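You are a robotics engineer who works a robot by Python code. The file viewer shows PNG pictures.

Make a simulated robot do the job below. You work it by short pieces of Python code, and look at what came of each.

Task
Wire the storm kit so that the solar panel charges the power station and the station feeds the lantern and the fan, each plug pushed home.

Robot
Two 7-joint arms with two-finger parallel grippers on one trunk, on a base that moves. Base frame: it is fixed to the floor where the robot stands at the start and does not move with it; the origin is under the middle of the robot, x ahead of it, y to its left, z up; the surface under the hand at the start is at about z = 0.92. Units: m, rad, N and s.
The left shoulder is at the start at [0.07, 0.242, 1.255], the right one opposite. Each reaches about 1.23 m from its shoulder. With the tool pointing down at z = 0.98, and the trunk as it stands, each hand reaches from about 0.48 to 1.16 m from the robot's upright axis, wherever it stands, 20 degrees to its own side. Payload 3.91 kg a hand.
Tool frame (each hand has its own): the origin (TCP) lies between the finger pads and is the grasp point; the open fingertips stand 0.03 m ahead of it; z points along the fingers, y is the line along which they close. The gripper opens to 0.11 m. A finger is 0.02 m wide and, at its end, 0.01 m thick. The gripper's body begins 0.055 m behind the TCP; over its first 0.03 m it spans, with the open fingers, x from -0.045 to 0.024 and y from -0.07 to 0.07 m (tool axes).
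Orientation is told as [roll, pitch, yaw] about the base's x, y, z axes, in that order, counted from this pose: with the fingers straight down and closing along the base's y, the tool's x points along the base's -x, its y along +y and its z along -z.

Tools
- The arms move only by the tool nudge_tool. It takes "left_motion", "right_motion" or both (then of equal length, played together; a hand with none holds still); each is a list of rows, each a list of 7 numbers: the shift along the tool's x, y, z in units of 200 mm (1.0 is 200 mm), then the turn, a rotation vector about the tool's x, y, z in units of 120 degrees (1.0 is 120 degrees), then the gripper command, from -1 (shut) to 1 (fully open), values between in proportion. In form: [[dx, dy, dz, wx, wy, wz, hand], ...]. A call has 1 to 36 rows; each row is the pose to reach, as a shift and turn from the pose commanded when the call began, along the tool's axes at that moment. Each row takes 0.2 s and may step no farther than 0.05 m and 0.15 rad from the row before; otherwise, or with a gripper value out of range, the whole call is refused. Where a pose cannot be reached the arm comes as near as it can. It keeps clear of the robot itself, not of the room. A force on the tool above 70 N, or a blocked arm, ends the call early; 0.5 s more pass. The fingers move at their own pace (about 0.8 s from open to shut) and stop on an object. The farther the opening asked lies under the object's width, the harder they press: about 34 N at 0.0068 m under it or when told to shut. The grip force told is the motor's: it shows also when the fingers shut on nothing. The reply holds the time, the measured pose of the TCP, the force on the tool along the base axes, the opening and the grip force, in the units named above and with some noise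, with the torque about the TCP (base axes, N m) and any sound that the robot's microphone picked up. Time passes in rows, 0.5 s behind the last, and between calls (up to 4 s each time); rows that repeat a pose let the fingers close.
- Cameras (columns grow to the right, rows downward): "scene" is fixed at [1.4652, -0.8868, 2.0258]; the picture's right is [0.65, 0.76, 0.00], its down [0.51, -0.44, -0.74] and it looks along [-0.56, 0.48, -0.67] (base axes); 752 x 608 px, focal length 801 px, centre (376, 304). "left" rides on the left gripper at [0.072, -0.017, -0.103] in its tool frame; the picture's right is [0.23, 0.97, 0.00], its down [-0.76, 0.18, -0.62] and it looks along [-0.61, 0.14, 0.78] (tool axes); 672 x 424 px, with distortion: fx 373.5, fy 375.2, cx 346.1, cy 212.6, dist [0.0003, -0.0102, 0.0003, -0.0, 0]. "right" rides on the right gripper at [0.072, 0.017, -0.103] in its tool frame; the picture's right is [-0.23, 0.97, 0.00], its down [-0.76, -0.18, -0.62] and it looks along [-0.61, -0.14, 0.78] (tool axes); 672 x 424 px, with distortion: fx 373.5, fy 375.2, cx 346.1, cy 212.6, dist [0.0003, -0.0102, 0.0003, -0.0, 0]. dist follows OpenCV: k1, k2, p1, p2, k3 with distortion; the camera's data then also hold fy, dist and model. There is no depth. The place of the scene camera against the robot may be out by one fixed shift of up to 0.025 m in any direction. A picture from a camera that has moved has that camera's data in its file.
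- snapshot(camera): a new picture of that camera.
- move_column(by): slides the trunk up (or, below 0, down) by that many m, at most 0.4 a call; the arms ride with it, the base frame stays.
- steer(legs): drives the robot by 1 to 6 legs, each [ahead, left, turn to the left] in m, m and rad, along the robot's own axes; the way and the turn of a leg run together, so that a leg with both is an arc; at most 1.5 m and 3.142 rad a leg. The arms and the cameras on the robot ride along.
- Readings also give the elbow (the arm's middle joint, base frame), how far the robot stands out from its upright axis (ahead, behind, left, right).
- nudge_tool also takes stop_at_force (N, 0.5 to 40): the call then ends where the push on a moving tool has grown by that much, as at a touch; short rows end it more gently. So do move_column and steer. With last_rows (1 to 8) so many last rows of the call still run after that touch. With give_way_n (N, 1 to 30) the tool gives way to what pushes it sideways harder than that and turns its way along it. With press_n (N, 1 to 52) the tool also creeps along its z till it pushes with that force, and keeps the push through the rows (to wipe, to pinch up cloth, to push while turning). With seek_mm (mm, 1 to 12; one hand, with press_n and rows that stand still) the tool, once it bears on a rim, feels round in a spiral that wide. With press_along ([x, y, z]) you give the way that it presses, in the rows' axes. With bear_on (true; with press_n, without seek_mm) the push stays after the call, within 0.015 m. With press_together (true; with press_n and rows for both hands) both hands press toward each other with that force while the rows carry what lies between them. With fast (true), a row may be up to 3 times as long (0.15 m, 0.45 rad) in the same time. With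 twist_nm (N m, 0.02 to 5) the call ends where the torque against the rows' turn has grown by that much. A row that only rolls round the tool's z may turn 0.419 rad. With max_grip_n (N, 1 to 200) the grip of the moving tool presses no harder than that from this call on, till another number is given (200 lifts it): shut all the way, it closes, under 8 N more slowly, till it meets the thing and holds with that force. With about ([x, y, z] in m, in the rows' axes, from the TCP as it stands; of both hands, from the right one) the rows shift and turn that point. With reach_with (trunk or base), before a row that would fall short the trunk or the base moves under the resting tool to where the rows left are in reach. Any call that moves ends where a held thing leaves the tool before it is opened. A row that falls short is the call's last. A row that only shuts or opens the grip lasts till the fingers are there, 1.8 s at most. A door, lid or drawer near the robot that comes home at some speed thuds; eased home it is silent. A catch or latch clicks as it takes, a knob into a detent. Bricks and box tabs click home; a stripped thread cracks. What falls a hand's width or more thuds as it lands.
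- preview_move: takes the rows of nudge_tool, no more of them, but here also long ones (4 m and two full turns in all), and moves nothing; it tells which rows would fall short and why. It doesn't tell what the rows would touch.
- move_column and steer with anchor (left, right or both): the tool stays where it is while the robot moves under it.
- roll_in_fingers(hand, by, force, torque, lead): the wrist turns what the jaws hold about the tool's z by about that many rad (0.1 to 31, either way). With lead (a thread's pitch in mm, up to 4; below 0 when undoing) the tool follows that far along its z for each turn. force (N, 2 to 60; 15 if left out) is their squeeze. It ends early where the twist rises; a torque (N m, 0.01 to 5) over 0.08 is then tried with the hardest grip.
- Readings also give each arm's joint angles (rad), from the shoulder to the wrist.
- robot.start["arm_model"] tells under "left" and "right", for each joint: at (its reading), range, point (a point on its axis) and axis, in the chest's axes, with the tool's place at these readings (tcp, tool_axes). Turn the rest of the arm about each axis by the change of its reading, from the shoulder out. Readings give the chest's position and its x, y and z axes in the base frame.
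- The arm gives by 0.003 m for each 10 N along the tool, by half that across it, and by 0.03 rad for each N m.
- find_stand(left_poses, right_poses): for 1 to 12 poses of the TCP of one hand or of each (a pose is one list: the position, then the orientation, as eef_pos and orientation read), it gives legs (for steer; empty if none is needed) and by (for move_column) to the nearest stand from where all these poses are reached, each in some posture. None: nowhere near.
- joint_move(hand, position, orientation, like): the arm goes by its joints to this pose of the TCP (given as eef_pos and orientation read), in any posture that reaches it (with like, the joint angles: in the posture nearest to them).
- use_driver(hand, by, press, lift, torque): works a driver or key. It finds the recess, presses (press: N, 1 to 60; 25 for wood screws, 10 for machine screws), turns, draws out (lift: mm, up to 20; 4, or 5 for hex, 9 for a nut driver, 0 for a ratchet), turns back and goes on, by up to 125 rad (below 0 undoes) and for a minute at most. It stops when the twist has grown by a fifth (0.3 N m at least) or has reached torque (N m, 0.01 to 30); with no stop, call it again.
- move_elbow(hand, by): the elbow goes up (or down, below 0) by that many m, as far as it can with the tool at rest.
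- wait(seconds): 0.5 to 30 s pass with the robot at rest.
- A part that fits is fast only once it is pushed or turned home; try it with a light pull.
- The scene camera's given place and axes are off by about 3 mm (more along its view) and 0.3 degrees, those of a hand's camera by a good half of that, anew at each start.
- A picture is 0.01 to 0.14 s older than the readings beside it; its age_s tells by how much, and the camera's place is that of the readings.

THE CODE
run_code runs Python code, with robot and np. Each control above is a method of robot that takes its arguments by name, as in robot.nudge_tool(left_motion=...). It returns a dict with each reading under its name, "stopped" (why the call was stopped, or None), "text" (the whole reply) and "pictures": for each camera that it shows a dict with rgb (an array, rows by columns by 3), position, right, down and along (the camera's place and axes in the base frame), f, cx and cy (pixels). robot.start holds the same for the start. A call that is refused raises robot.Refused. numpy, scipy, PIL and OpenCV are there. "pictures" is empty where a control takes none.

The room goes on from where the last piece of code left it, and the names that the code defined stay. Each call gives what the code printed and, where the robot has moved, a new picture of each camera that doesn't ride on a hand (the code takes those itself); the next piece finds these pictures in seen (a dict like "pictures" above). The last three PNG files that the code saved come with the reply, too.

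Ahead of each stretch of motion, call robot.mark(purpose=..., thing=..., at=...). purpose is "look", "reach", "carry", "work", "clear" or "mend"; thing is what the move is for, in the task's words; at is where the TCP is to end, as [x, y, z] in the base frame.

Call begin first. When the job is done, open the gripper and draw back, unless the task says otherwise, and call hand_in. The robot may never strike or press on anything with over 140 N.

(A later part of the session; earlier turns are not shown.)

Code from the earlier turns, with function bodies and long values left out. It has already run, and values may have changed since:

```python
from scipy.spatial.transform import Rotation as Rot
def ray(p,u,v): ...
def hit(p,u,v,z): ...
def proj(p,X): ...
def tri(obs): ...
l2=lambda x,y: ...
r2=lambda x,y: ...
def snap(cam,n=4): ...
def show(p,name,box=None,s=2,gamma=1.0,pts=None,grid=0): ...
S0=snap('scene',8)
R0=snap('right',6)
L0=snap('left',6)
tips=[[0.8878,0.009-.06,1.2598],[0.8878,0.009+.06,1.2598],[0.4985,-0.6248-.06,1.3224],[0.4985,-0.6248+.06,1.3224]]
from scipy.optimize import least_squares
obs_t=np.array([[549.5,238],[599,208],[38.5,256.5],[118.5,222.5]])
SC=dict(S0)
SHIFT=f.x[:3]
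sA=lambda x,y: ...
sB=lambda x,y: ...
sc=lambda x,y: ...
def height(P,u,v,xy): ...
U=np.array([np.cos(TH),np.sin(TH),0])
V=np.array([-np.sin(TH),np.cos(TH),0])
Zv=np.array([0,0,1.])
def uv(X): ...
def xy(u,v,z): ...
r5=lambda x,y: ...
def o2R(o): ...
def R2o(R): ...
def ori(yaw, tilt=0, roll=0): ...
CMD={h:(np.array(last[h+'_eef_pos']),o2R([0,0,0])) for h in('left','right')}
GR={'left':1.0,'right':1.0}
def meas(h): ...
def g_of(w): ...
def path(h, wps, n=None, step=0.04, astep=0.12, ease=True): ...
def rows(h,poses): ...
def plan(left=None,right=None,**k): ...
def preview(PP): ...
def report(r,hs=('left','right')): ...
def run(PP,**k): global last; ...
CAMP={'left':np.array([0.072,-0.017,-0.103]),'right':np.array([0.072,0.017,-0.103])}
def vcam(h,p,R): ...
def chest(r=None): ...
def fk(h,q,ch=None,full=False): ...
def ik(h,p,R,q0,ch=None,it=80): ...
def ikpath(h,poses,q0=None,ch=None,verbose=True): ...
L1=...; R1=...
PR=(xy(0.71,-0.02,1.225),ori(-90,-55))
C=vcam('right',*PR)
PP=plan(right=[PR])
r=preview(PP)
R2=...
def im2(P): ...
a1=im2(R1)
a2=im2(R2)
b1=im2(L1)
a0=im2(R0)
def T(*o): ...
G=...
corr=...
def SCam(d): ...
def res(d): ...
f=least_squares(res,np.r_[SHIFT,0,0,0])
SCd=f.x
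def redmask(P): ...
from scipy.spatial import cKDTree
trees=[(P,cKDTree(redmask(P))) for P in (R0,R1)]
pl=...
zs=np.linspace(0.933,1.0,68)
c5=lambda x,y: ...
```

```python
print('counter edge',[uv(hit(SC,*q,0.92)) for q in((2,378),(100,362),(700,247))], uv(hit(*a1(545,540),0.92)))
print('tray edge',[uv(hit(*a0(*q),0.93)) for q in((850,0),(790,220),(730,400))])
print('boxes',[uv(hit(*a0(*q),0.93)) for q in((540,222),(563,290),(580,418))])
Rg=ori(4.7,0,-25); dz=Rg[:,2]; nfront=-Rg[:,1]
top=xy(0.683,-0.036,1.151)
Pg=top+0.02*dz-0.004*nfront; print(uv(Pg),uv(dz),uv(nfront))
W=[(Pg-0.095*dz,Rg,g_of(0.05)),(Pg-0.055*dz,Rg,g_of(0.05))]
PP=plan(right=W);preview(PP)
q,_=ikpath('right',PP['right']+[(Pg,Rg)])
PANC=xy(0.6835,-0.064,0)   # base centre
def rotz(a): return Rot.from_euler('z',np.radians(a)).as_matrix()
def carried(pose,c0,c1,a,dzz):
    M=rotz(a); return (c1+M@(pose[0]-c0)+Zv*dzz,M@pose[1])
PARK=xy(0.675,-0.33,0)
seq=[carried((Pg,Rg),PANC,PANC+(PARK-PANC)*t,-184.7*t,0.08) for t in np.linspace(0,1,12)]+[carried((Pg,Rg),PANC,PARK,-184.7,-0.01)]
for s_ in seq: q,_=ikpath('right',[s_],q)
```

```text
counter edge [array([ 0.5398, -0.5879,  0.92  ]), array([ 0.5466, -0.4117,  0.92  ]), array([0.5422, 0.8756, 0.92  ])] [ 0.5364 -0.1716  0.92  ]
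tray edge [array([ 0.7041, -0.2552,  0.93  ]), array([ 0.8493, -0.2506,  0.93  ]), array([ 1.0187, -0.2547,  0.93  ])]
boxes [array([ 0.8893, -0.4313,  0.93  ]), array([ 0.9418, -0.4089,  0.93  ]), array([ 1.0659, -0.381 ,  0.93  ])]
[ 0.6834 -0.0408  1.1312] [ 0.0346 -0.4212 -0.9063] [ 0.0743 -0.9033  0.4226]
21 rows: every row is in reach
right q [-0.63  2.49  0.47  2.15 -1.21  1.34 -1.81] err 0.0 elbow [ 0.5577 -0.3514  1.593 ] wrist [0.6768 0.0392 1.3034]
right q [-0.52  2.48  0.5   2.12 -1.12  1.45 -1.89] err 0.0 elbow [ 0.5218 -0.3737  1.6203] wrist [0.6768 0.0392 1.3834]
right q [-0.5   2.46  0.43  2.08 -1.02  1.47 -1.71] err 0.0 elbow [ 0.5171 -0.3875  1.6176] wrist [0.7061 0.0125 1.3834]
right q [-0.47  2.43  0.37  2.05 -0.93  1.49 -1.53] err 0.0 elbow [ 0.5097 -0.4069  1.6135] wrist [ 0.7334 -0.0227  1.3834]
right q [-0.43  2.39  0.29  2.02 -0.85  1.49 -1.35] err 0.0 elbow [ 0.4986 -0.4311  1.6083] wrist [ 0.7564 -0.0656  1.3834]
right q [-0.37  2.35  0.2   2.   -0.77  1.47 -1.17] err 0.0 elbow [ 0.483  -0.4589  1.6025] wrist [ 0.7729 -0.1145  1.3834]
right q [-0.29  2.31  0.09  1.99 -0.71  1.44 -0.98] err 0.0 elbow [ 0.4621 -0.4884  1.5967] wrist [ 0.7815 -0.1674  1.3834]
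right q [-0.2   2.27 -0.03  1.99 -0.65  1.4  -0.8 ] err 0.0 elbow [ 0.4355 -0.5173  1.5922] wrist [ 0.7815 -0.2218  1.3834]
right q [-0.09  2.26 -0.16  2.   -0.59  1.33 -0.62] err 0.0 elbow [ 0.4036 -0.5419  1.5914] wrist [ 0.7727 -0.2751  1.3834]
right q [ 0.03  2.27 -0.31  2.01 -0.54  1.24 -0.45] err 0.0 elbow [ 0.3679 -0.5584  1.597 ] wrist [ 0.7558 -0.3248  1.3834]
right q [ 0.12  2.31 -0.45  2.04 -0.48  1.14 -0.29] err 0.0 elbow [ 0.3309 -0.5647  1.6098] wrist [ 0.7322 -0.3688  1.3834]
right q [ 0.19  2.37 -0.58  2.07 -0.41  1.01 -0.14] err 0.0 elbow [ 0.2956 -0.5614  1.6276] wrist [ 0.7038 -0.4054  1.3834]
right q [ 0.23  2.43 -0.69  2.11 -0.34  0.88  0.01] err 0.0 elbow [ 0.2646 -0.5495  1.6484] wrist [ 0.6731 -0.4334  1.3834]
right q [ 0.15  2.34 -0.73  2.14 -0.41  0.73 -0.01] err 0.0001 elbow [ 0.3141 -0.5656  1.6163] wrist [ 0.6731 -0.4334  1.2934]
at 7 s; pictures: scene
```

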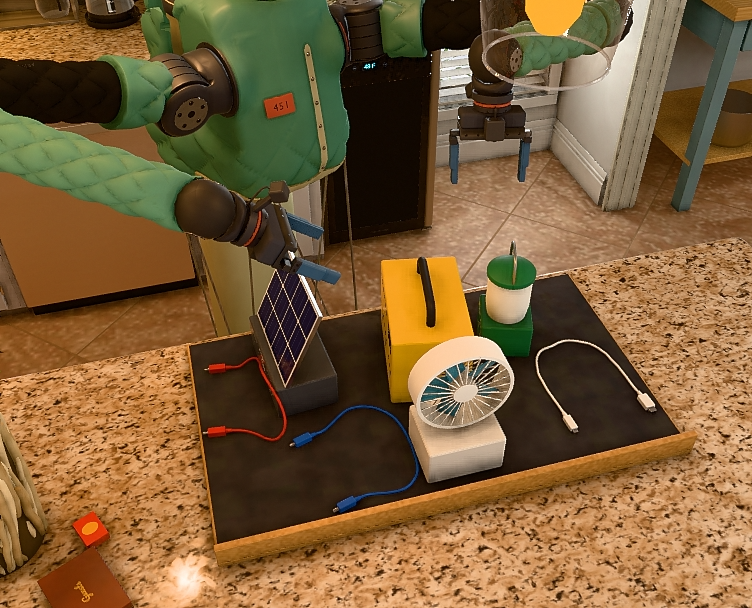

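```python
robot.mark(purpose='reach',thing='solar panel',at=list(Pg))
run(PP)
R3=snap('right',3)
e=[top+xy(np.cos(.082),np.sin(.082),0)*t for t in np.linspace(-.1,.1,9)]
show(R3,'r.png',gamma=0.75,pts=proj(R3,e+[x-0.008*nfront for x in e]))
```

```text
t 11.8 stopped None
right uv [ 0.6786 -0.0167  1.1837] err [-2.2  2.1  2.7] aerr [-0.    -0.004  0.001] F(uv) [0.4 0.5 0.7] w 0.0498 grip 0.1 q [-0.707, 2.353, 0.745, 2.149, -1.227, 1.599, -1.74] elb [0.3488, -0.6094, 1.5428]
right joints allow a turn about the tool's z of: [4.712, -1.222]
at 12 s; pictures: scene, r.png
```

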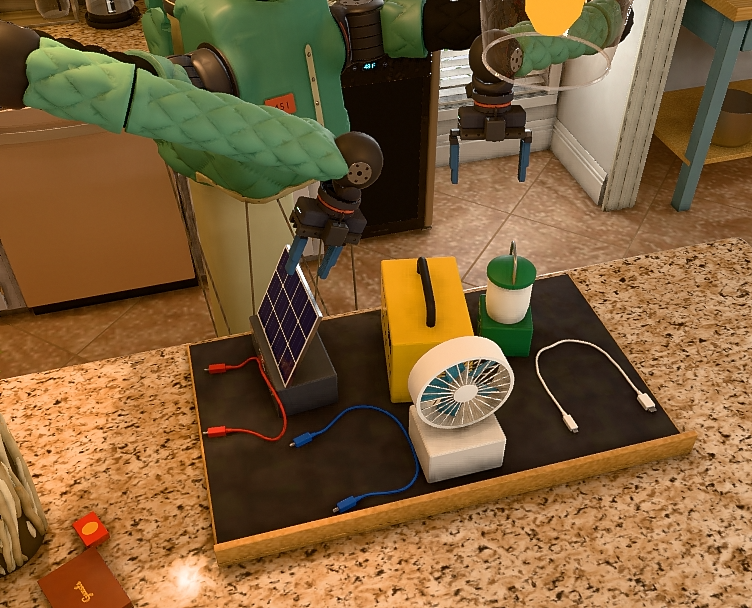

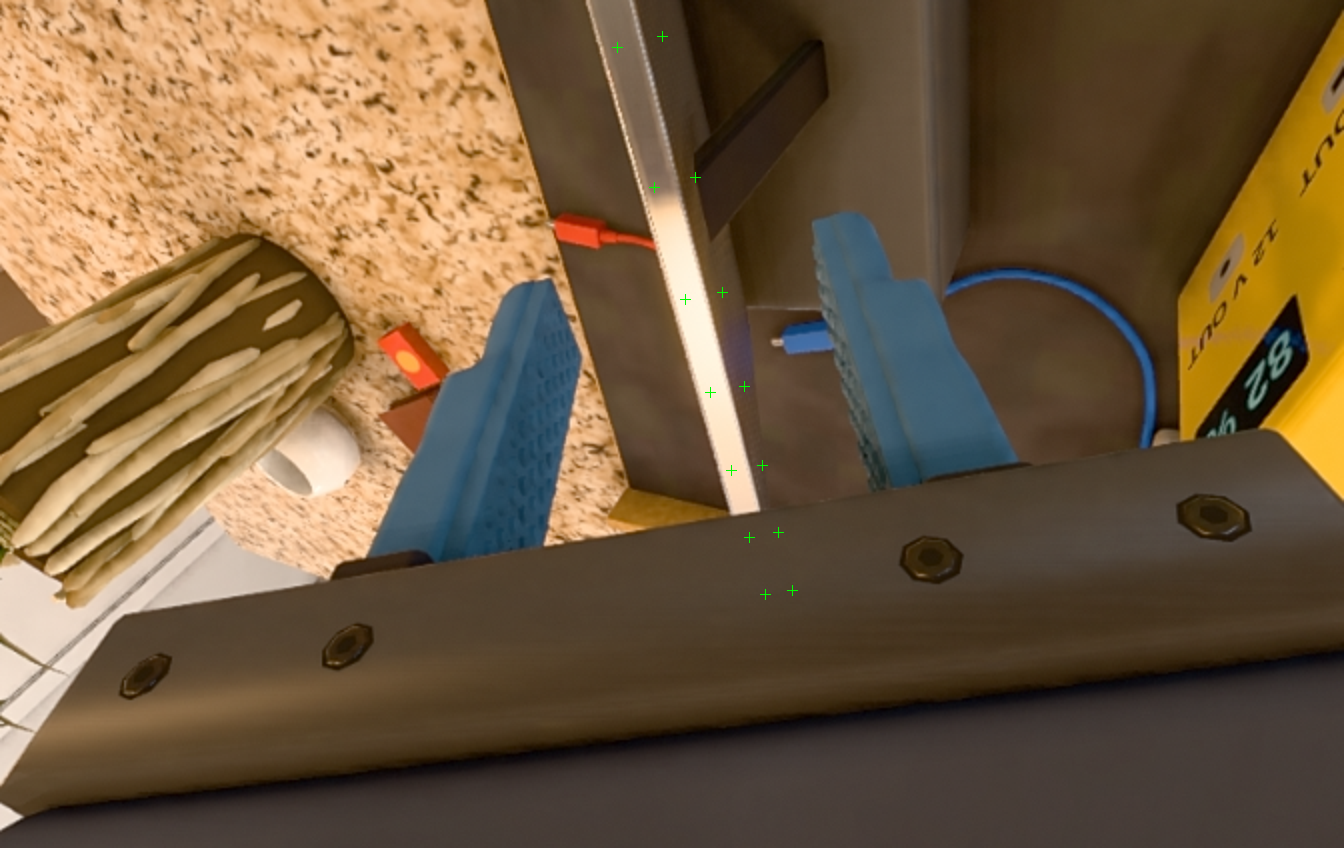

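```python
a3=im2(R3)
def hitplane(P,u,v,X0,n):
    o,d=ray(P,u,v); return o+d*((X0-o)@n)/(d@n)
ex=xy(np.cos(.082),np.sin(.082),0)
for q in((650,215),(685,210),(725,510),(760,505),(590,10),(632,5)):
    X=hitplane(*a3(*q),top,dz); print(q,(X-top)@ex,(X-top)@nfront)
for q in((697,165),(716,238)):
    X=hitplane(*a3(*q),top-0.005*nfront,nfront); print('strut',q,(X-top)@ex,(X-top)@dz)
for q in((820,42),(828,97)): print(uv(hit(*a3(*q),1.002)))
print(T(a3(575,231),a0(857,151)), T(a3(1226,268),a2(864,320)))
```

```text
(650, 215) -0.019819636114997118 0.002367150286384745
(685, 210) -0.019237201712239343 -0.004568639907807671
(725, 510) 0.06319400051488067 0.0044516943154926806
(760, 505) 0.06349582387625596 -0.004882316641659603
(590, 10) -0.0565449382584176 0.002729132254156117
(632, 5) -0.05564770253886244 -0.004296620817001102
strut (697, 165) -0.009500740746822877 0.05117258878585822
strut (716, 238) 0.014760552033136129 0.05915595375132056
[ 0.6747 -0.0523  1.002 ]
[ 0.693  -0.0502  1.002 ]
(array([ 0.787 , -0.2234,  0.9437]), [0.0004, 0.0004]) (array([0.7674, 0.0918, 0.9727]), [0.0021, 0.0021])
at 12 s; pictures: none, as the robot has not moved
```

```python
def sync(*hs):
    for h in hs:
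        p,R=meas(h); CMD[h]=(p,CMD[h][1] if Rot.from_matrix(R@CMD[h][1].T).magnitude()<0.012 else R)
def hold(h,g,n=1): return [(CMD[h][0],CMD[h][1],g)]*n
sync('right')
Pg=top+0.010*dz-0.0007*nfront
PP=plan(right=[(Pg,Rg,g_of(0.03))],step=0.02)
PP['right']+=[(Pg,Rg,-1)]
r=run(PP)
F0=np.array(r['right_force']);T0=np.array(r['right_ft_torque']);print(r['right_ft_torque'])
if not r['stopped'] and 0.003<r['right_gripper_width']<0.012:
    robot.mark(purpose='carry',thing='solar panel',at=list(carried((Pg,Rg),PANC,PARK,-184.7,-0.01)[0]))
    r=run(plan(right=[(Pg+xy(0,0.008,0.02),Rg,-1)],step=0.007));print(r['right_ft_torque'])
    R4=snap('right',2);show(R4,'r.png',gamma=0.75)
```

```text
t 13.5 stopped None
right uv [ 0.6841 -0.0385  1.1403] err [ 1.2  0.6 -1.3] aerr [ 0.003  0.    -0.001] F(uv) [0.1 0.9 0. ] w 0.0093 grip 33.9 q [-0.75, 2.311, 0.705, 2.171, -1.302, 1.562, -1.735] elb [0.3515, -0.6266, 1.5189]
right joints allow a turn about the tool's z of: [4.712, -1.222]
[0.07, 0.01, -0.08]
t 15.2 stopped None
right uv [ 0.6839 -0.0324  1.1613] err [ 0.2 -1.  -0.3] aerr [-0.002  0.001 -0.   ] F(uv) [ -0.2  -0.4 -14.2] w 0.0093 grip 33.7 q [-0.726, 2.328, 0.719, 2.159, -1.271, 1.583, -1.742] elb [0.3481, -0.6182, 1.5281]
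right joints allow a turn about the tool's z of: [4.712, -1.222]
[0.25, -0.07, -0.01]
at 15 s; pictures: scene, r.png
```

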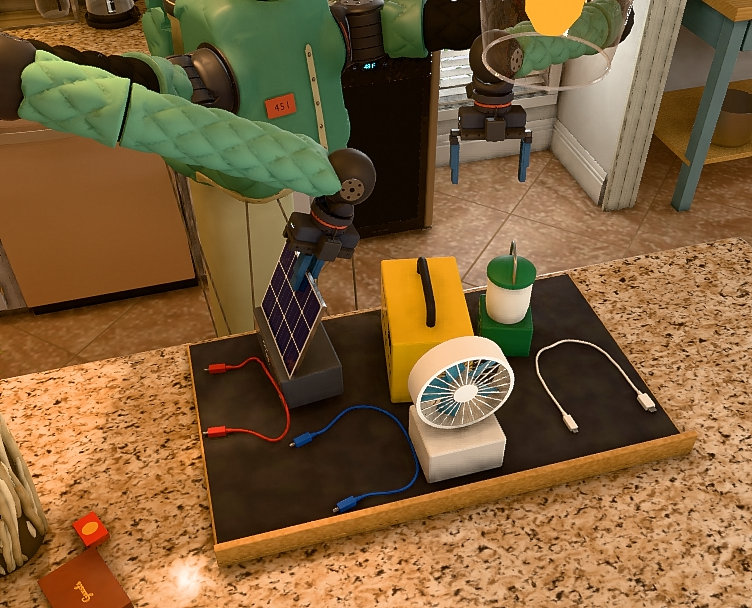

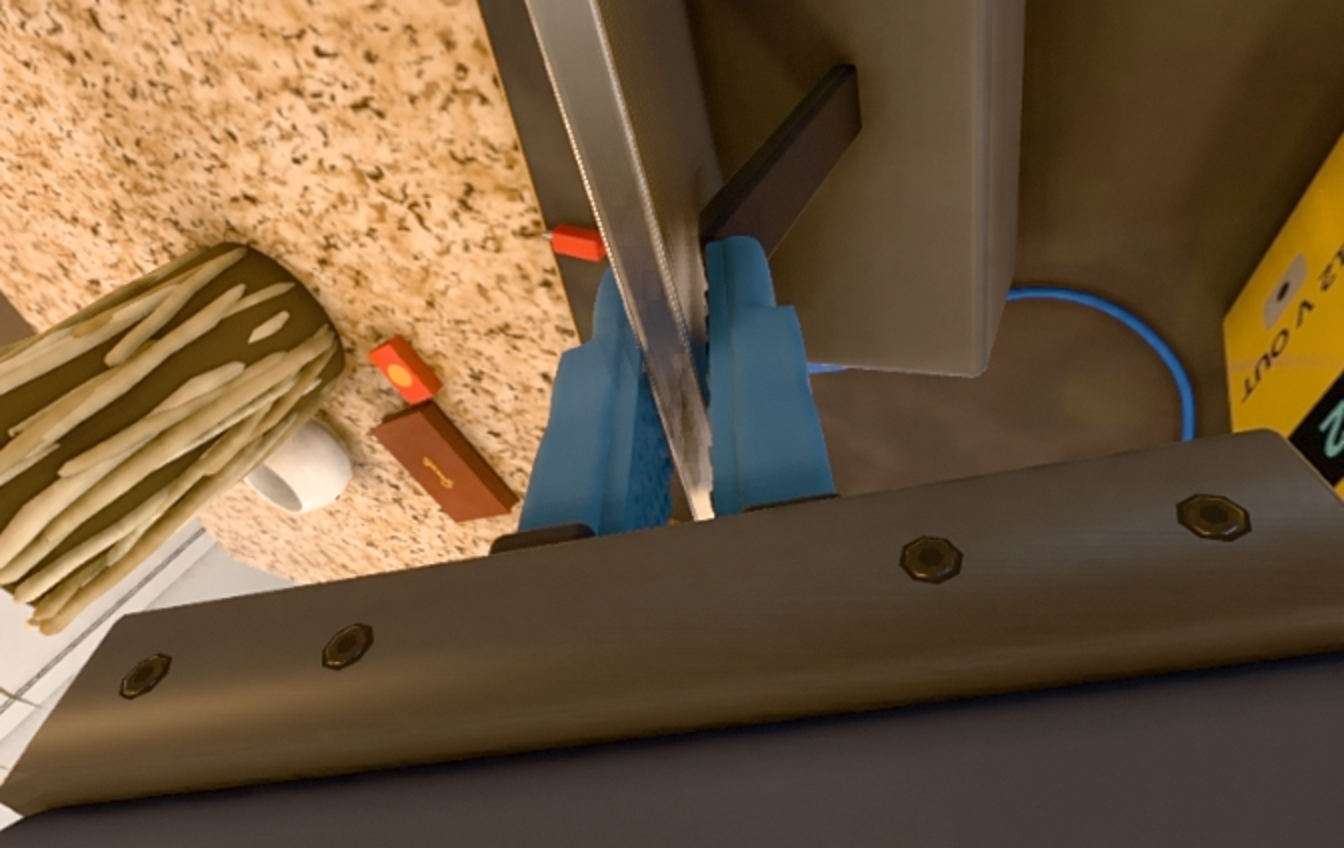

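```python
GP0=(Pg.copy(),Rg.copy())
W=[(Pg+xy(0,0.016,0.075),Rg,-1)]
for t in np.linspace(0,1,7)[1:]:
    c1=PANC+xy(0,0.016,0)+(PARK-PANC-xy(0,0.016,0))*min(1,t*1.1)
    zz=0.082 if t<0.8 else (0.06 if t<0.9 else 0.012)
    p,R=carried(GP0,PANC,c1,-184.7*t,zz);W.append((p,R,-1))
PP=plan(right=W,step=0.028,astep=0.118);r=preview(PP)
if 'short' not in r['text']:
    r=run(PP);print(r['right_ft_torque'])
    R4=snap('right',2);show(R4,'r.png',gamma=0.75)
```

```text
32 rows: right hand would fall short: row 31, 32 (row 31: joint 7 at its end (1 is at the shoulder); short by 0.004 m and 2.182 rad; another posture of the arm reaches the last pose; with reach_with the robot looks for a place from which the rows are in reach)
at 15 s; pictures: scene
```

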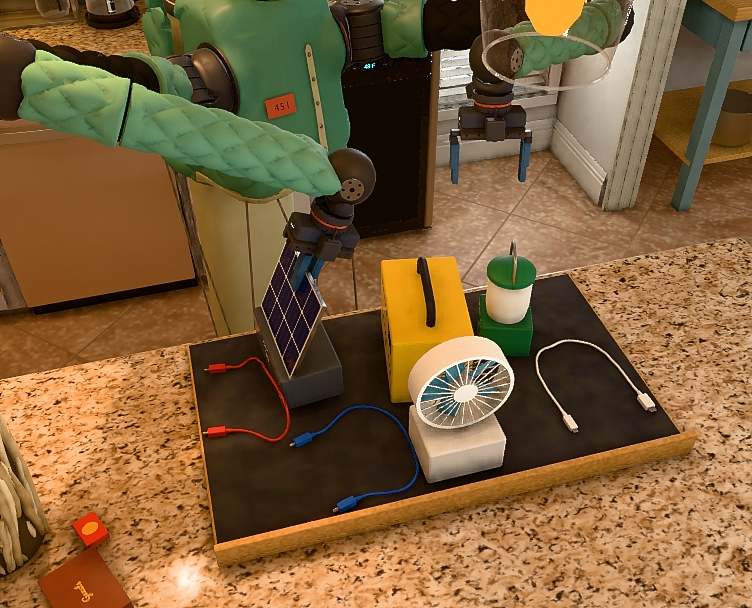

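```python
def rows(h,poses):
    p0,R0_=CMD[h]; out=[]; prev=np.zeros(3)
    for p,R,g in poses:
        w=Rot.from_matrix(R0_.T@R).as_rotvec(); n=np.linalg.norm(w)
        if n>1e-6:
            w2=w*(1-2*np.pi/n)
            if np.linalg.norm(w2-prev)<np.linalg.norm(w-prev): w=w2
        prev=w
        out.append([float(x) for x in list(R0_.T@(p-p0)/0.2)+list(w/np.radians(120))]+[float(np.clip(g,-1,1))])
    return out
r=preview(PP)
if 'short' not in r['text']:
    r=run(PP);print(r['right_ft_torque'])
    R4=snap('right',2);show(R4,'r.png',gamma=0.75)
```

```text
32 rows: every row is in reach
t 22.2 stopped None
right uv [ 0.6737 -0.3542  1.152 ] err [ 0.5 -0.  -1.6] aerr [0.002 0.003 0.004] F(uv) [  1.2  -0.3 -14. ] w 0.0091 grip 33.9 q [-0.503, 1.14, 0.97, 2.154, -1.34, 1.817, 0.822] elb [-0.0089, -0.7494, 1.0752]
right joints allow a turn about the tool's z of: [2.094, -3.84]
[-0.3, 0.03, 0.0]
at 22 s; pictures: scene, r.png
```

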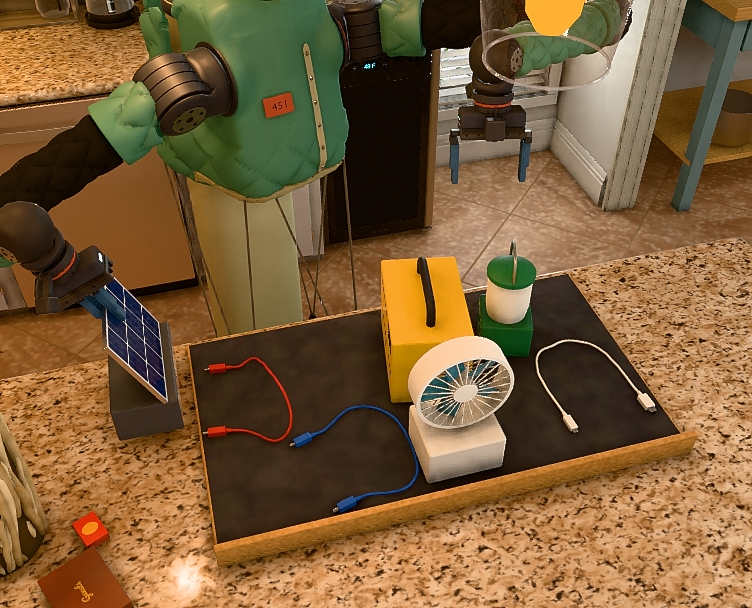

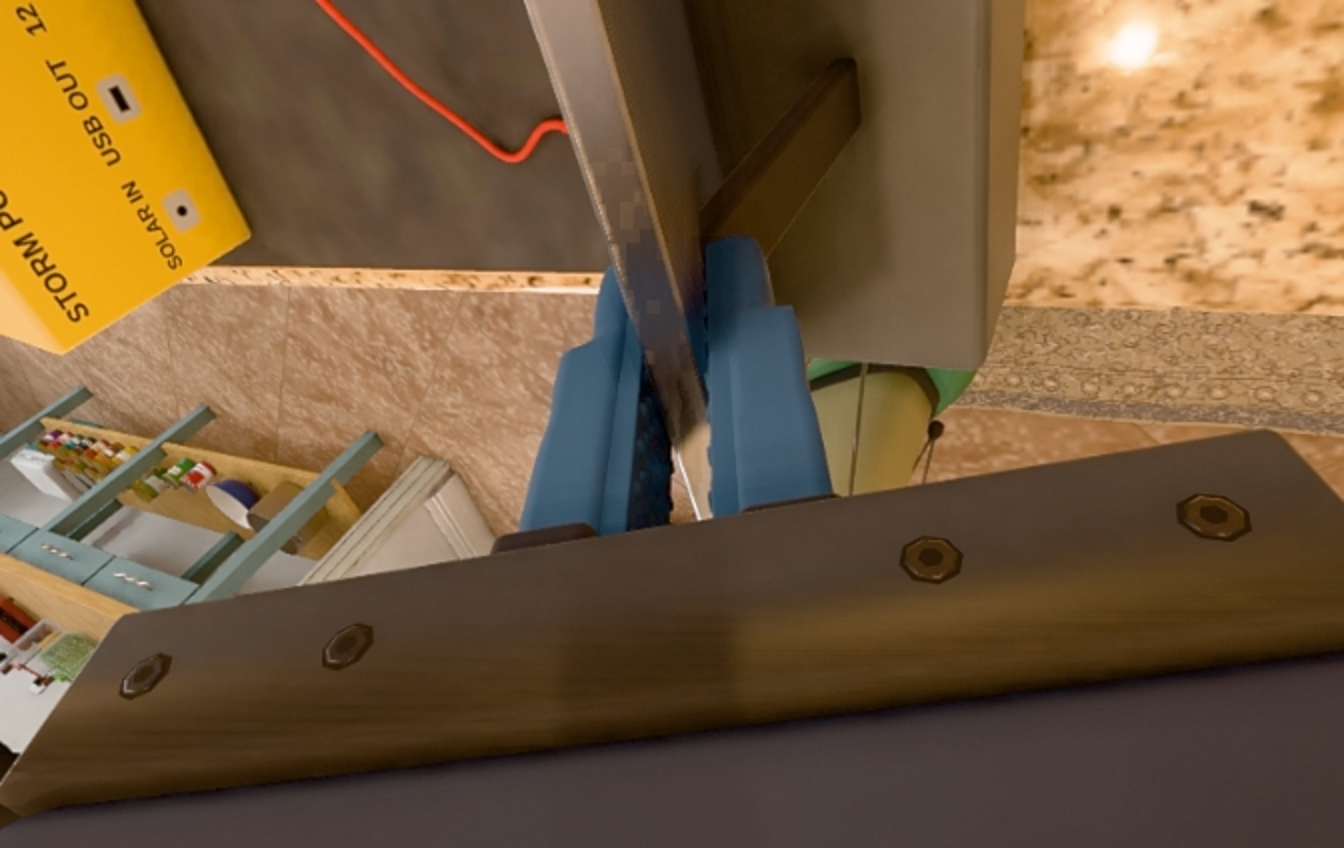

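```python
def line(h,d,n,g=None,R=None):
    p,R0_=CMD[h]; g=GR[h] if g is None else g
    return [(p+np.array(d)*(i+1)/n,R0_ if R is None else R,g) for i in range(n)]
r=run({'right':line('right',Zv*-0.032,10)},stop_at_force=12)
print(r['right_ft_torque'])
```

```text
t 24.7 stopped stopped in row 10 (right hand): the force on the tool changed by as much as was asked; the commanded pose now lies on the row's line, as far along as the tool got
right uv [ 0.6738 -0.357   1.129 ] err [0. 0. 0.] aerr [0. 0. 0.] F(uv) [  0.6  -0.9 -10.1] w 0.0091 grip 33.8 q [-0.527, 1.117, 0.96, 2.155, -1.365, 1.791, 0.796] elb [-0.0192, -0.7429, 1.0633]
right joints allow a turn about the tool's z of: [2.269, -3.84] | stopped in row 10 (right hand): the force on the tool changed by as much as was asked; the commanded pose now lies on the row's line, as far along as the tool got
[-0.23, 0.1, 0.01]
at 25 s; pictures: scene
```

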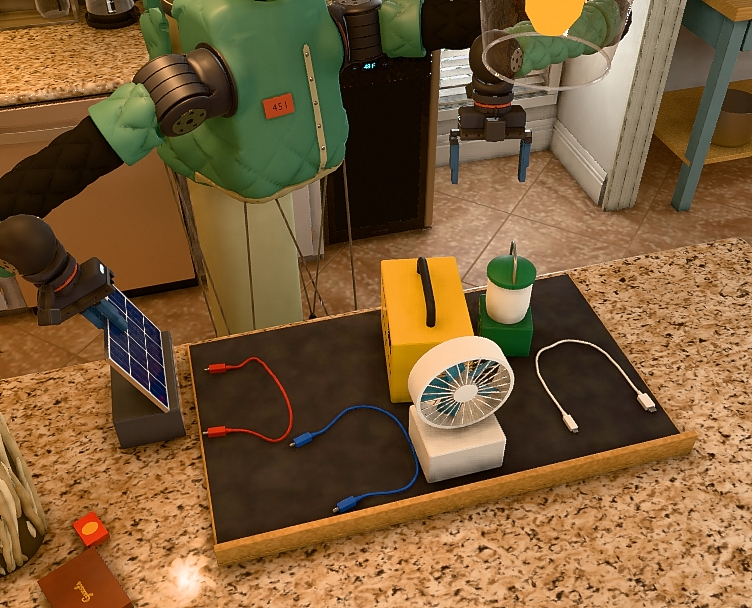

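```python
def ssnap(n=6):
    P=snap('scene',n); Q=dict(SC); Q['rgb']=P['rgb']; return Q
S1=ssnap()
show(S1,'s.png',(190,340,320,450),10,0.7,grid=10)
ZM=0.9325
ALPHA=42
def plugpose(front,ang,back=0.029,up=0.0255,alpha=None):
    # front: centre of the plug body's front face; ang: tip direction (tray deg)
    a=ALPHA if alpha is None else alpha
    d=xy(np.cos(np.radians(ang)),np.sin(np.radians(ang)),0)
    return np.array(front)-d*back+Zv*up, ori(ang+180,-a)
f1=hit(*sA(112,835),0.938);b1_=hit(*sA(215,825),0.938);print(uv(f1),uv(b1_))
def angof(d): d=uv(d); return np.degrees(np.arctan2(d[1],d[0]))
print(angof(f1-b1_))
sync('left')
p,R=plugpose(f1,angof(f1-b1_))
W=[(xy(0.60,0.05,1.235),ori(40,-8),g_of(0.06)),(p+xy(0,0.035,0.065),R,g_of(0.04))]
PP=plan(left=W);r=preview(PP);print(r.keys())
q,_=ikpath('left',PP['left']+[(p,R)])
```

```text
[ 0.6379 -0.2159  0.938 ] [ 0.6422 -0.1849  0.938 ]
-97.96351063484612
18 rows: every row is in reach
dict_keys(['stopped', 'text', 'every row is in reach', 'pictures'])
left q [ 1.34 -0.08 -1.64  1.59 -1.4   0.89 -0.62] err 0.0 elbow [0.4641 0.3986 1.1332] wrist [ 0.6595 -0.0614  1.1047]
at 25 s; pictures: scene, s.png
```

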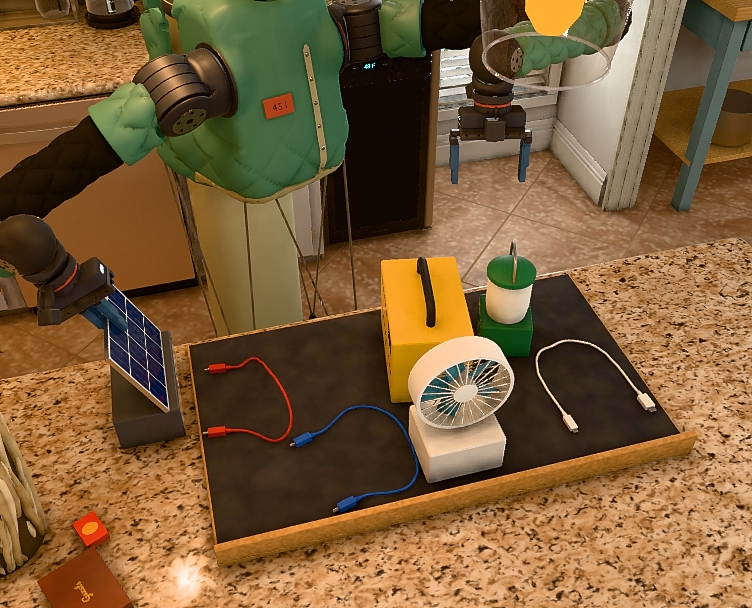

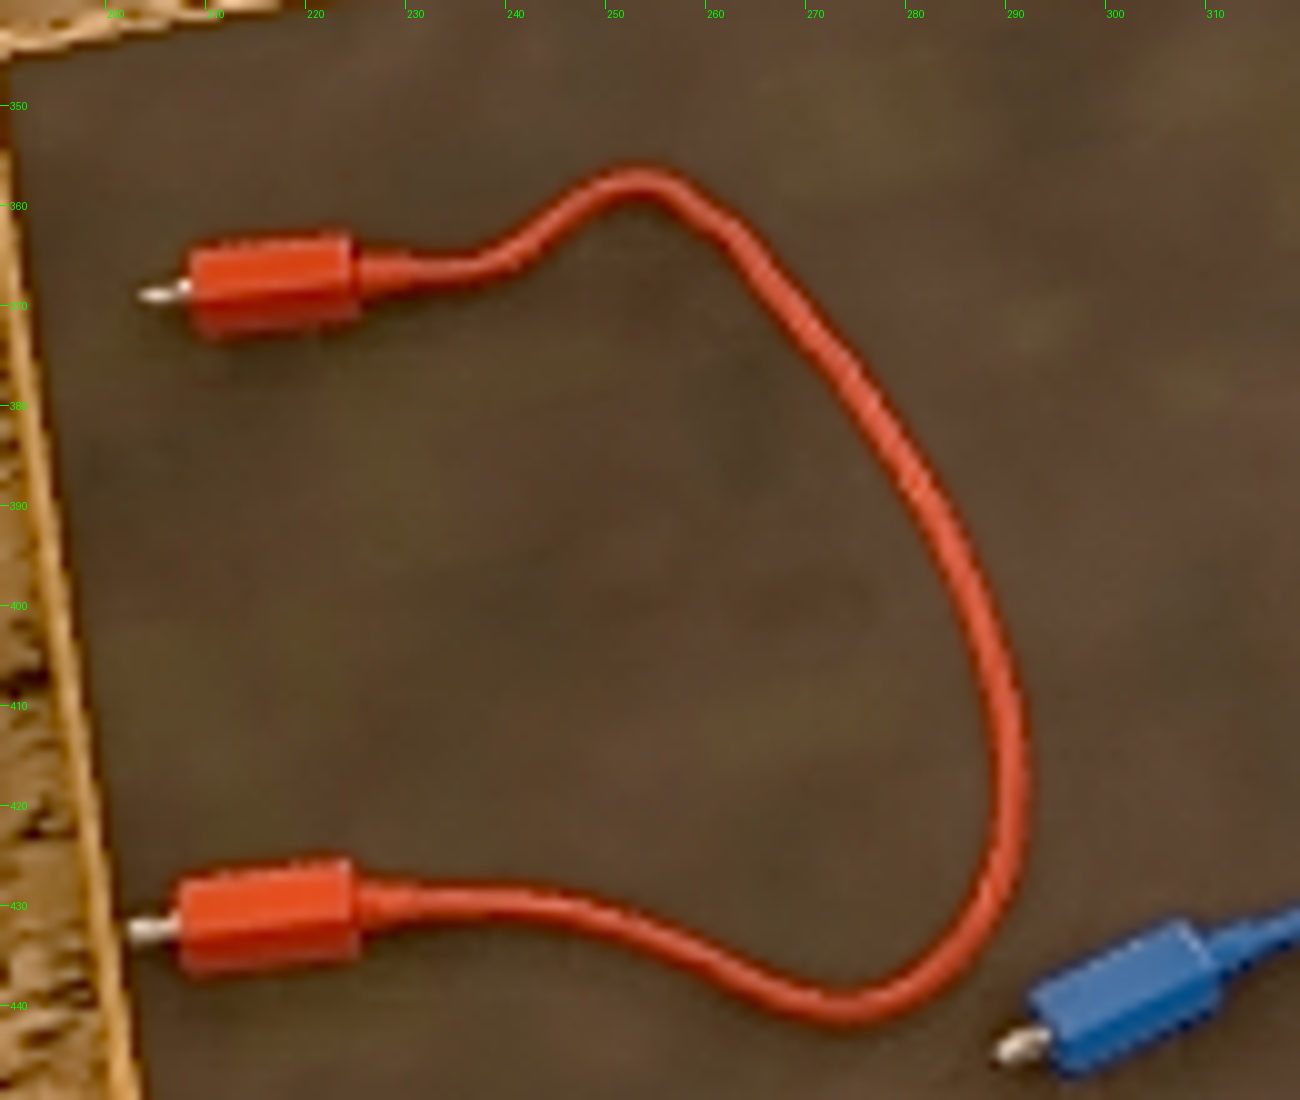

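```python
robot.mark(purpose='reach',thing='red plug for the solar panel',at=list(p))
r=robot.move_column(by=0.16,anchor='both');last=r;sync('left','right');report(r);print(r['chest position'],r['trunk travel left (down, up)'])
W=[(xy(0.60,0.05,1.235),ori(40,-8),g_of(0.06)),(p+xy(0,0.04,0.13),R,g_of(0.04))]
PP=plan(left=W);preview(PP)
q,_=ikpath('left',PP['left']);q,_=ikpath('left',[(p,R)],q)
```

```text
t 27.8 stopped None
left uv [0.5777 0.3304 1.2427] err [0. 0. 0.] aerr [-0.002  0.002  0.005] F(uv) [0.4 0.1 0.3] w 0.1099 grip 0.1 q [1.553, 0.714, -1.511, 2.117, -1.703, 1.459, -2.395] elb [0.5019, 0.5695, 1.4104]
right uv [ 0.6736 -0.3571  1.1291] err [0. 0. 0.] aerr [-0.004 -0.002 -0.   ] F(uv) [ 1.  -1.6 -8.1] w 0.009 grip 33.9 q [-0.616, 0.99, 0.771, 2.14, -1.576, 1.606, 0.634] elb [-0.0679, -0.7103, 1.177]

[0.0101, -0.0045, 1.4128] [-0.861, 0.079]
18 rows: every row is in reach
left q [ 1.15 -0.01 -1.49  1.62 -1.57  1.06 -0.65] err 0.0001 elbow [0.4268 0.4203 1.1979] wrist [ 0.6595 -0.0214  1.2347]
left q [ 1.02 -0.08 -1.58  1.46 -1.64  0.97 -0.76] err 0.0 elbow [0.409  0.3709 1.1356] wrist [ 0.6595 -0.0614  1.1047]
at 28 s; pictures: scene
```

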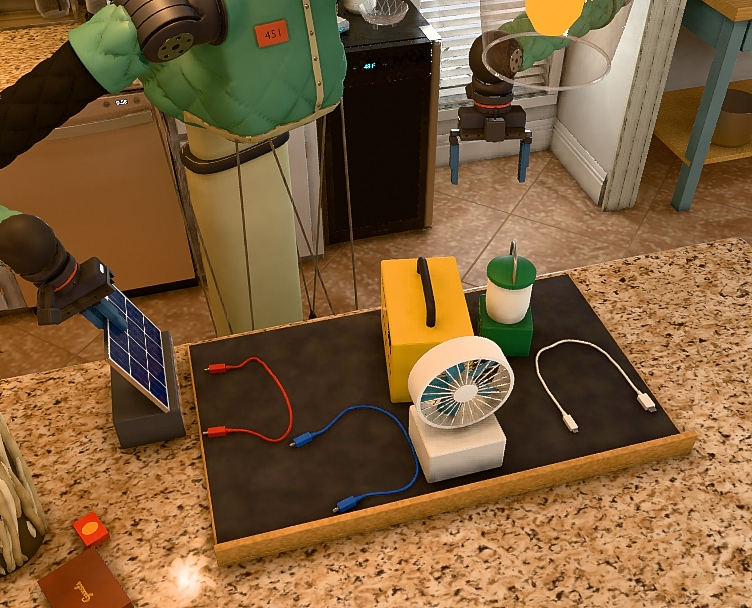

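```python
PP=plan(left=W,right=[(CMD['right'][0]-Zv*0.003,CMD['right'][1],-1)])
r=run(PP)
L2=snap('left',4);show(L2,'l.png',gamma=0.7)
```

```text
t 32.0 stopped None
left uv [ 0.6444 -0.1483  1.0962] err [ 1.8 -2.1  2.7] aerr [-0.003  0.003  0.004] F(uv) [ 0.4  0.1 -0.2] w 0.0439 grip 0.0 q [1.161, 0.0, -1.487, 1.651, -1.573, 1.051, -0.627] elb [0.5695, 0.2073, 1.2042]
right uv [ 0.6741 -0.3573  1.1307] err [ 0.3 -0.4  4.6] aerr [ 0.002 -0.002  0.002] F(uv) [-0.6 -3.6 -1.9] w 0.009 grip 33.6 q [-0.616, 0.99, 0.768, 2.143, -1.574, 1.606, 0.637] elb [-0.0656, -0.7076, 1.1757]
left joints allow a turn about the tool's z of: [2.269, -3.665] | right joints allow a turn about the tool's z of: [2.269, -3.491]
at 32 s; pictures: scene, l.png
```

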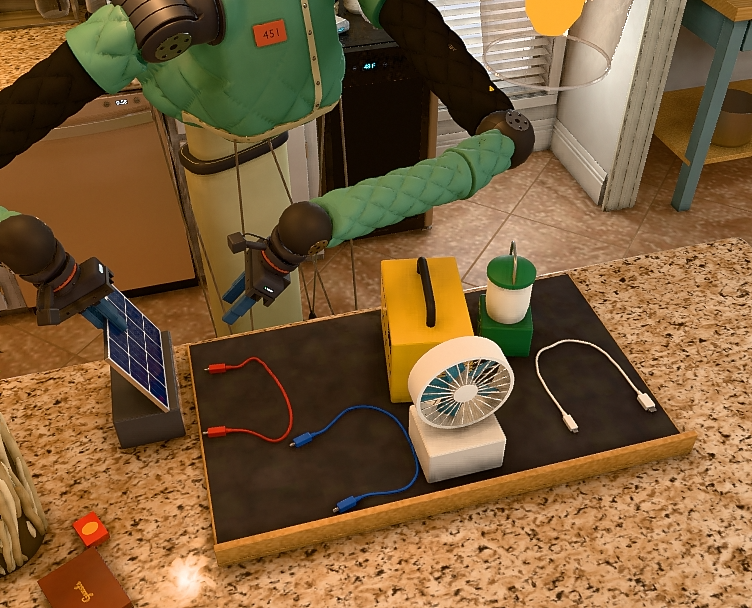

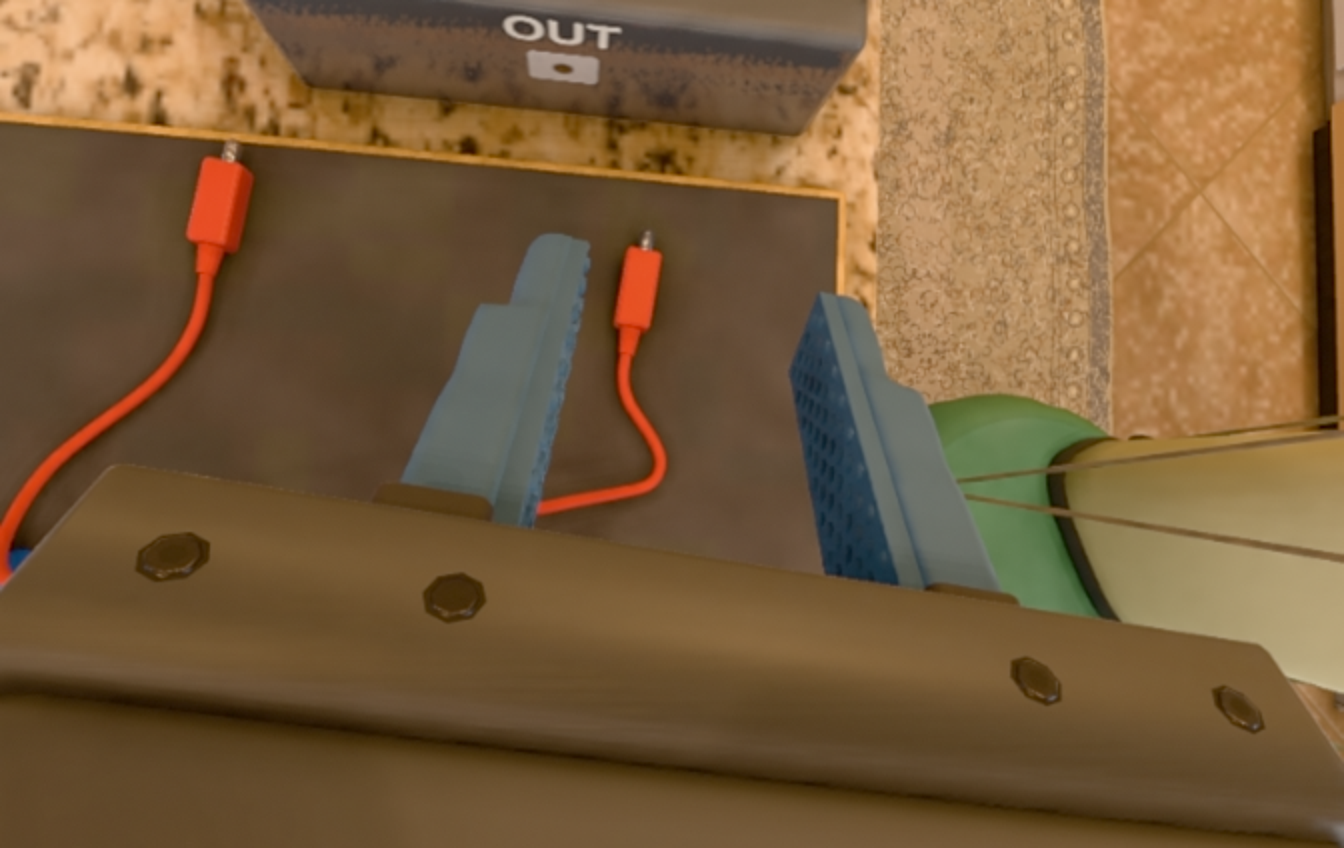

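```python
def swivel(h,q,dzel,ch=None):
    P,RR,pts,_=fk(h,q,ch,True); zt=pts[3][2]+dzel; q=np.array(q,float)
    for k in range(200):
        _,_,pts,axs=fk(h,q,ch,True)
        if abs(pts[3][2]-zt)<0.004: break
        J=np.vstack([np.cross(axs,P-pts).T,axs.T]); n=np.linalg.svd(J)[2][-1]
        g=sum(np.cross(axs[i],pts[3]-pts[i])[2]*n[i] for i in range(3))
        q=q+n*0.02*np.sign(g*(zt-pts[3][2])); q,e=ik(h,P,RR,q,ch)
    return q
OBS={'station':(0.7115,0.176,-11,0.112,0.070,0.93,1.082),'handle':(0.7115,0.176,-11,0.078,0.009,1.08,1.12),'lantern':(0.711,0.337,-19,0.047,0.047,0.93,1.11),'lhandle':(0.711,0.337,-19,0.04,0.004,1.1,1.16),
 'fanbase':(0.932,0.16,0,0.055,0.065,0.93,1.003),'fanhead':(0.935,0.16,0,0.03,0.075,1.0,1.18),'rim':(1.03,0.15,0,0.008,0.41,0.92,0.98),'panelbase':(0.675,-0.333,0,0.1,0.053,0.92,0.992),'plate':(0.675,-0.335,0,0.1,0.04,0.99,1.14),'vase':(0.93,-0.6,0,0.1,0.1,0.92,1.3)}
def boxd(X,b):
    Q=np.stack([X@U-b[0],X@V-b[1]],1); a=np.radians(b[2]); M=np.array([[np.cos(a),np.sin(a)],[-np.sin(a),np.cos(a)]]); Q=Q@M.T
    d=np.stack([np.abs(Q[:,0])-b[3],np.abs(Q[:,1])-b[4],np.abs(X[:,2]-(b[5]+b[6])/2)-(b[6]-b[5])/2],1)
    return np.linalg.norm(np.maximum(d,0),axis=1)+np.minimum(d.max(1),0)
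def grid3(xr,yr,zr,n=(4,7,3)): return np.array([[x,y,z] for x in np.linspace(*xr,n[0]) for y in np.linspace(*yr,n[1]) for z in np.linspace(*zr,n[2])])
BODY=np.vstack([grid3((-.045,.024),(-.07,.07),(-.085,-.055)),grid3((-.035,.035),(-.06,.06),(-.12,-.085))])
def parts(h,q,p,R,w=0.04,ch=None):
    pts=fk(h,q,ch,True)[2]; t=np.linspace(0,1,15)[:,None]; wr=p-0.2*R[:,2]
    fing=np.vstack([grid3((-.01,.01),(s*w/2,s*(w/2+.014)),(-.055,.03),(2,2,6)) for s in(-1,1)])
    return {'upper':(pts[1]+(pts[3]-pts[1])*t,0.06),'fore':(pts[3]+(wr-pts[3])*t,0.055),'wrist':(p-R[:,2]*(0.14+0.06*t),0.05),'body':(p+BODY@R.T,0),'cam':(np.array([p+R@(CAMP[h]+[0.005,0,-0.012])]),0.028),'fing':(p+fing@R.T,0)}
def check(h,poses,q0=None,skip=(),thr=0.04,ch=None):
    q=np.array(last[h+'_joint angles'] if q0 is None else q0);best={};worst=0
    for i,(p,R,*g) in enumerate(poses):
        q,e=ik(h,p,R,q,ch);worst=max(worst,e); w=(g[0]+1)*0.055 if g else 0.03
        for n,(X,rad) in parts(h,q,p,R,w,ch).items():
            for o,b in OBS.items():
                if o in skip: continue
                d=boxd(X,b).min()-rad
                if d<thr and d<best.get((n,o),(9,))[0]: best[(n,o)]=(round(float(d),3),i)
    print(h,'q',np.round(q,2),'ikerr',round(worst,4),'elbow',uv(fk(h,q,ch,True)[2][3]),best); return q
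for de in(0,0.1,0.18):
    q=swivel('left',last['left_joint angles'],de); check('left',path('left',[(p,R)]),q)
show(L2,'l.png',(240,0,360,200),8,0.7,grid=10)
show(L2,'l2.png',(70,50,150,150),10,0.7,grid=10)
```

```text
left q [ 1.03 -0.08 -1.58  1.46 -1.63  0.96 -0.76] ikerr 0.0001 elbow [0.4093 0.3709 1.1386] {('fore', 'station'): (-0.002, 5), ('fore', 'handle'): (0.039, 3)}
left q [ 1.21 -0.1  -1.79  1.46 -1.42  0.76 -0.77] ikerr 0.0001 elbow [0.4484 0.3777 1.2198] {('fore', 'station'): (0.019, 5), ('fore', 'handle'): (0.035, 5)}
left q [ 1.35 -0.14 -1.94  1.46 -1.21  0.61 -0.83] ikerr 0.0001 elbow [0.4729 0.3663 1.2859] {}
at 32 s; pictures: l.png, l2.png
```

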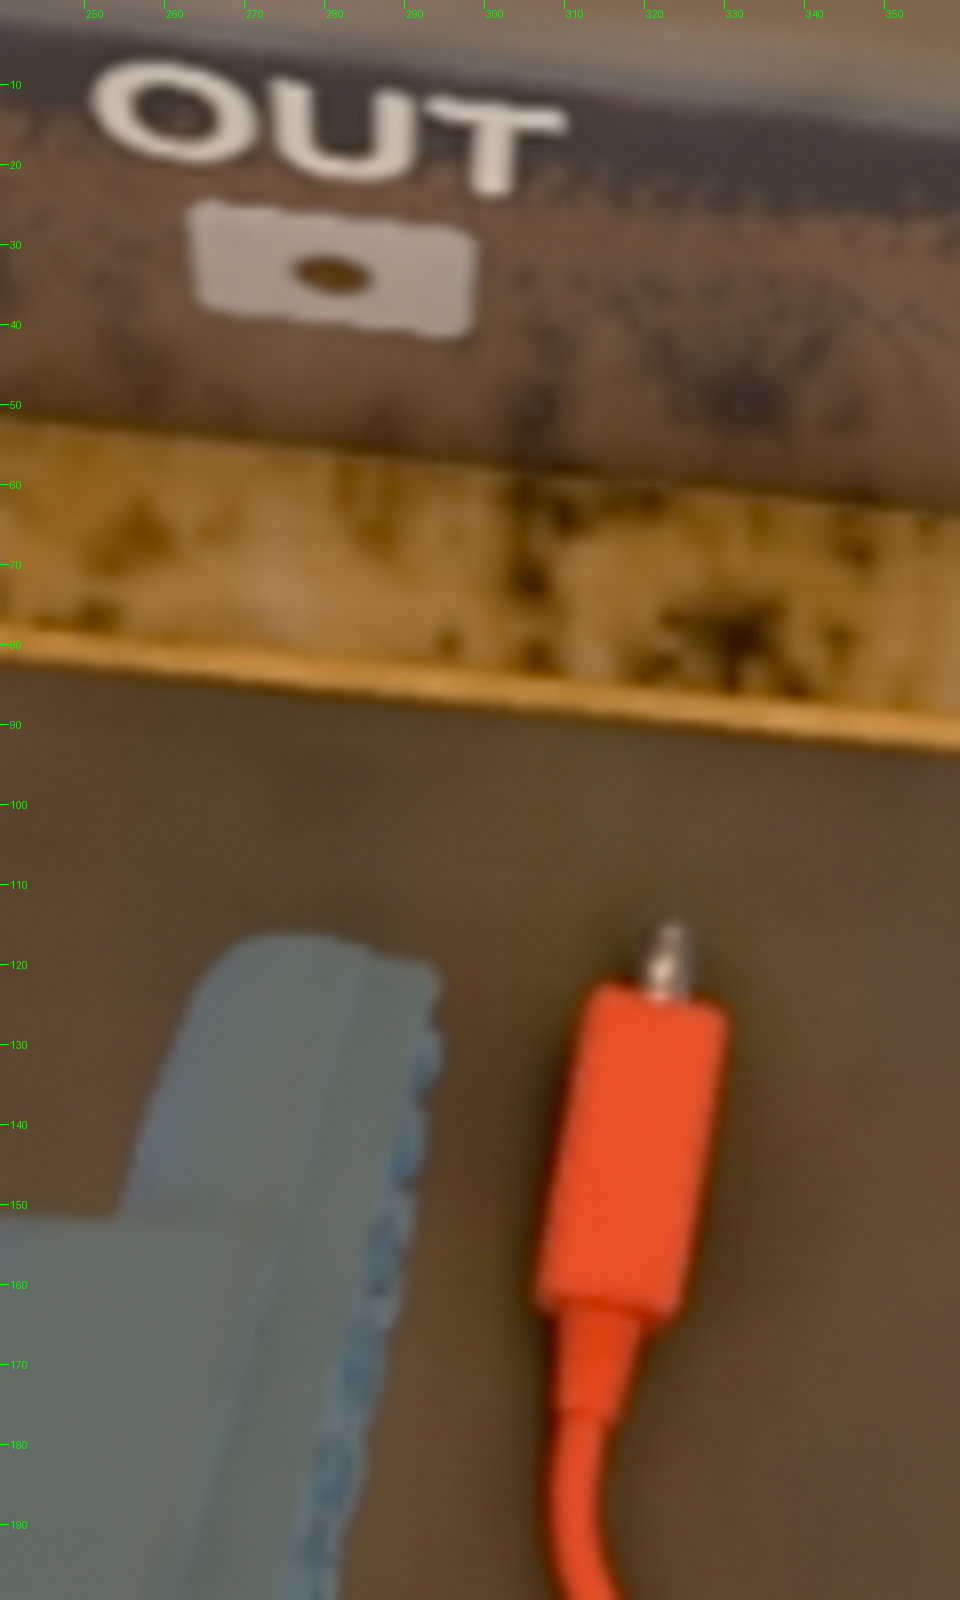

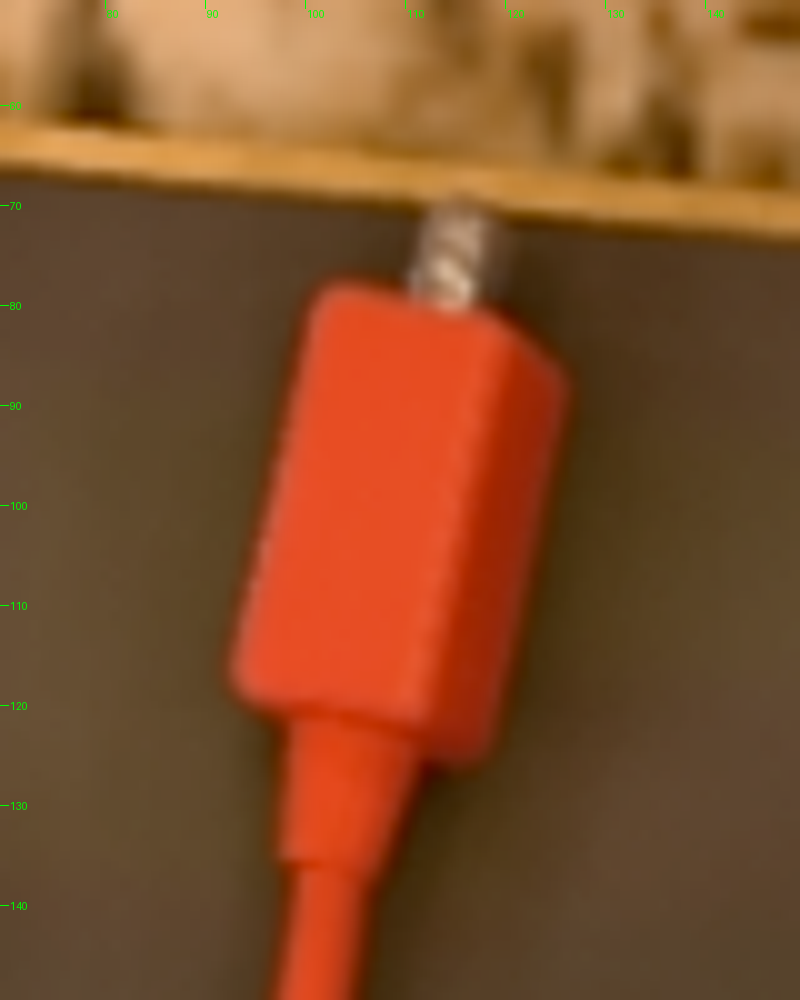

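```python
def crop(P,x0,y0,s): return lambda x,y:(P,x0+(x+.5)/s-.5,y0+(y+.5)/s-.5)
k=crop(L2,240,0,8)
cs=np.array([hit(*k(*q),0.944) for q in((590,980),(730,1003),(535,1305),(680,1322))]);print([uv(x) for x in cs])
fr=(cs[0]+cs[1])/2;bk=(cs[2]+cs[3])/2;print('len',np.linalg.norm(fr-bk),'w',np.linalg.norm(cs[0]-cs[1]),'ang',angof(fr-bk),'tip',uv(hit(*k(675,920),0.938)))
k2=crop(L2,70,50,10); X=hit(*k2(425,725),0.944);print('h',0.944-height(*k2(490,765),X))
print('panel bottom',[uv(hit(*im2(L2)(*q),0.921)) for q in((310,86),(800,135))])
ang=angof(fr-bk); fr[2]=0.938
p,R=plugpose(fr,ang)
r=robot.move_elbow(hand='left',by=0.19);last=r;sync('left');report(r,('left',))
PP=plan(left=[(p+xy(0,0.008,0.03),R,g_of(0.035))],step=0.03);check('left',PP['left']+[(p,R)])
```

```text
[array([ 0.6467, -0.2157,  0.944 ]), array([ 0.6335, -0.2145,  0.944 ]), array([ 0.6506, -0.1849,  0.944 ]), array([ 0.6371, -0.1841,  0.944 ])]
len 0.030811793404164036 w 0.013261271665071142 ang -96.9937065195654 tip [ 0.6385 -0.2239  0.938 ]
h 0.010079829444885391
panel bottom [array([ 0.7693, -0.2744,  0.921 ]), array([ 0.5743, -0.2751,  0.921 ])]
t 33.8 stopped None
left uv [ 0.6439 -0.1482  1.0961] err [0. 0. 0.] aerr [0.001 0.003 0.001] F(uv) [-0.5 -0.1 -0.8] w 0.04 grip 0.1 q [1.543, -0.04, -1.869, 1.653, -1.134, 0.648, -0.744] elb [0.6062, 0.1875, 1.3889]

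left q [ 1.37 -0.14 -1.96  1.46 -1.19  0.59 -0.83] ikerr 0.0001 elbow [0.4745 0.3645 1.2947] {}
at 34 s; pictures: scene
```

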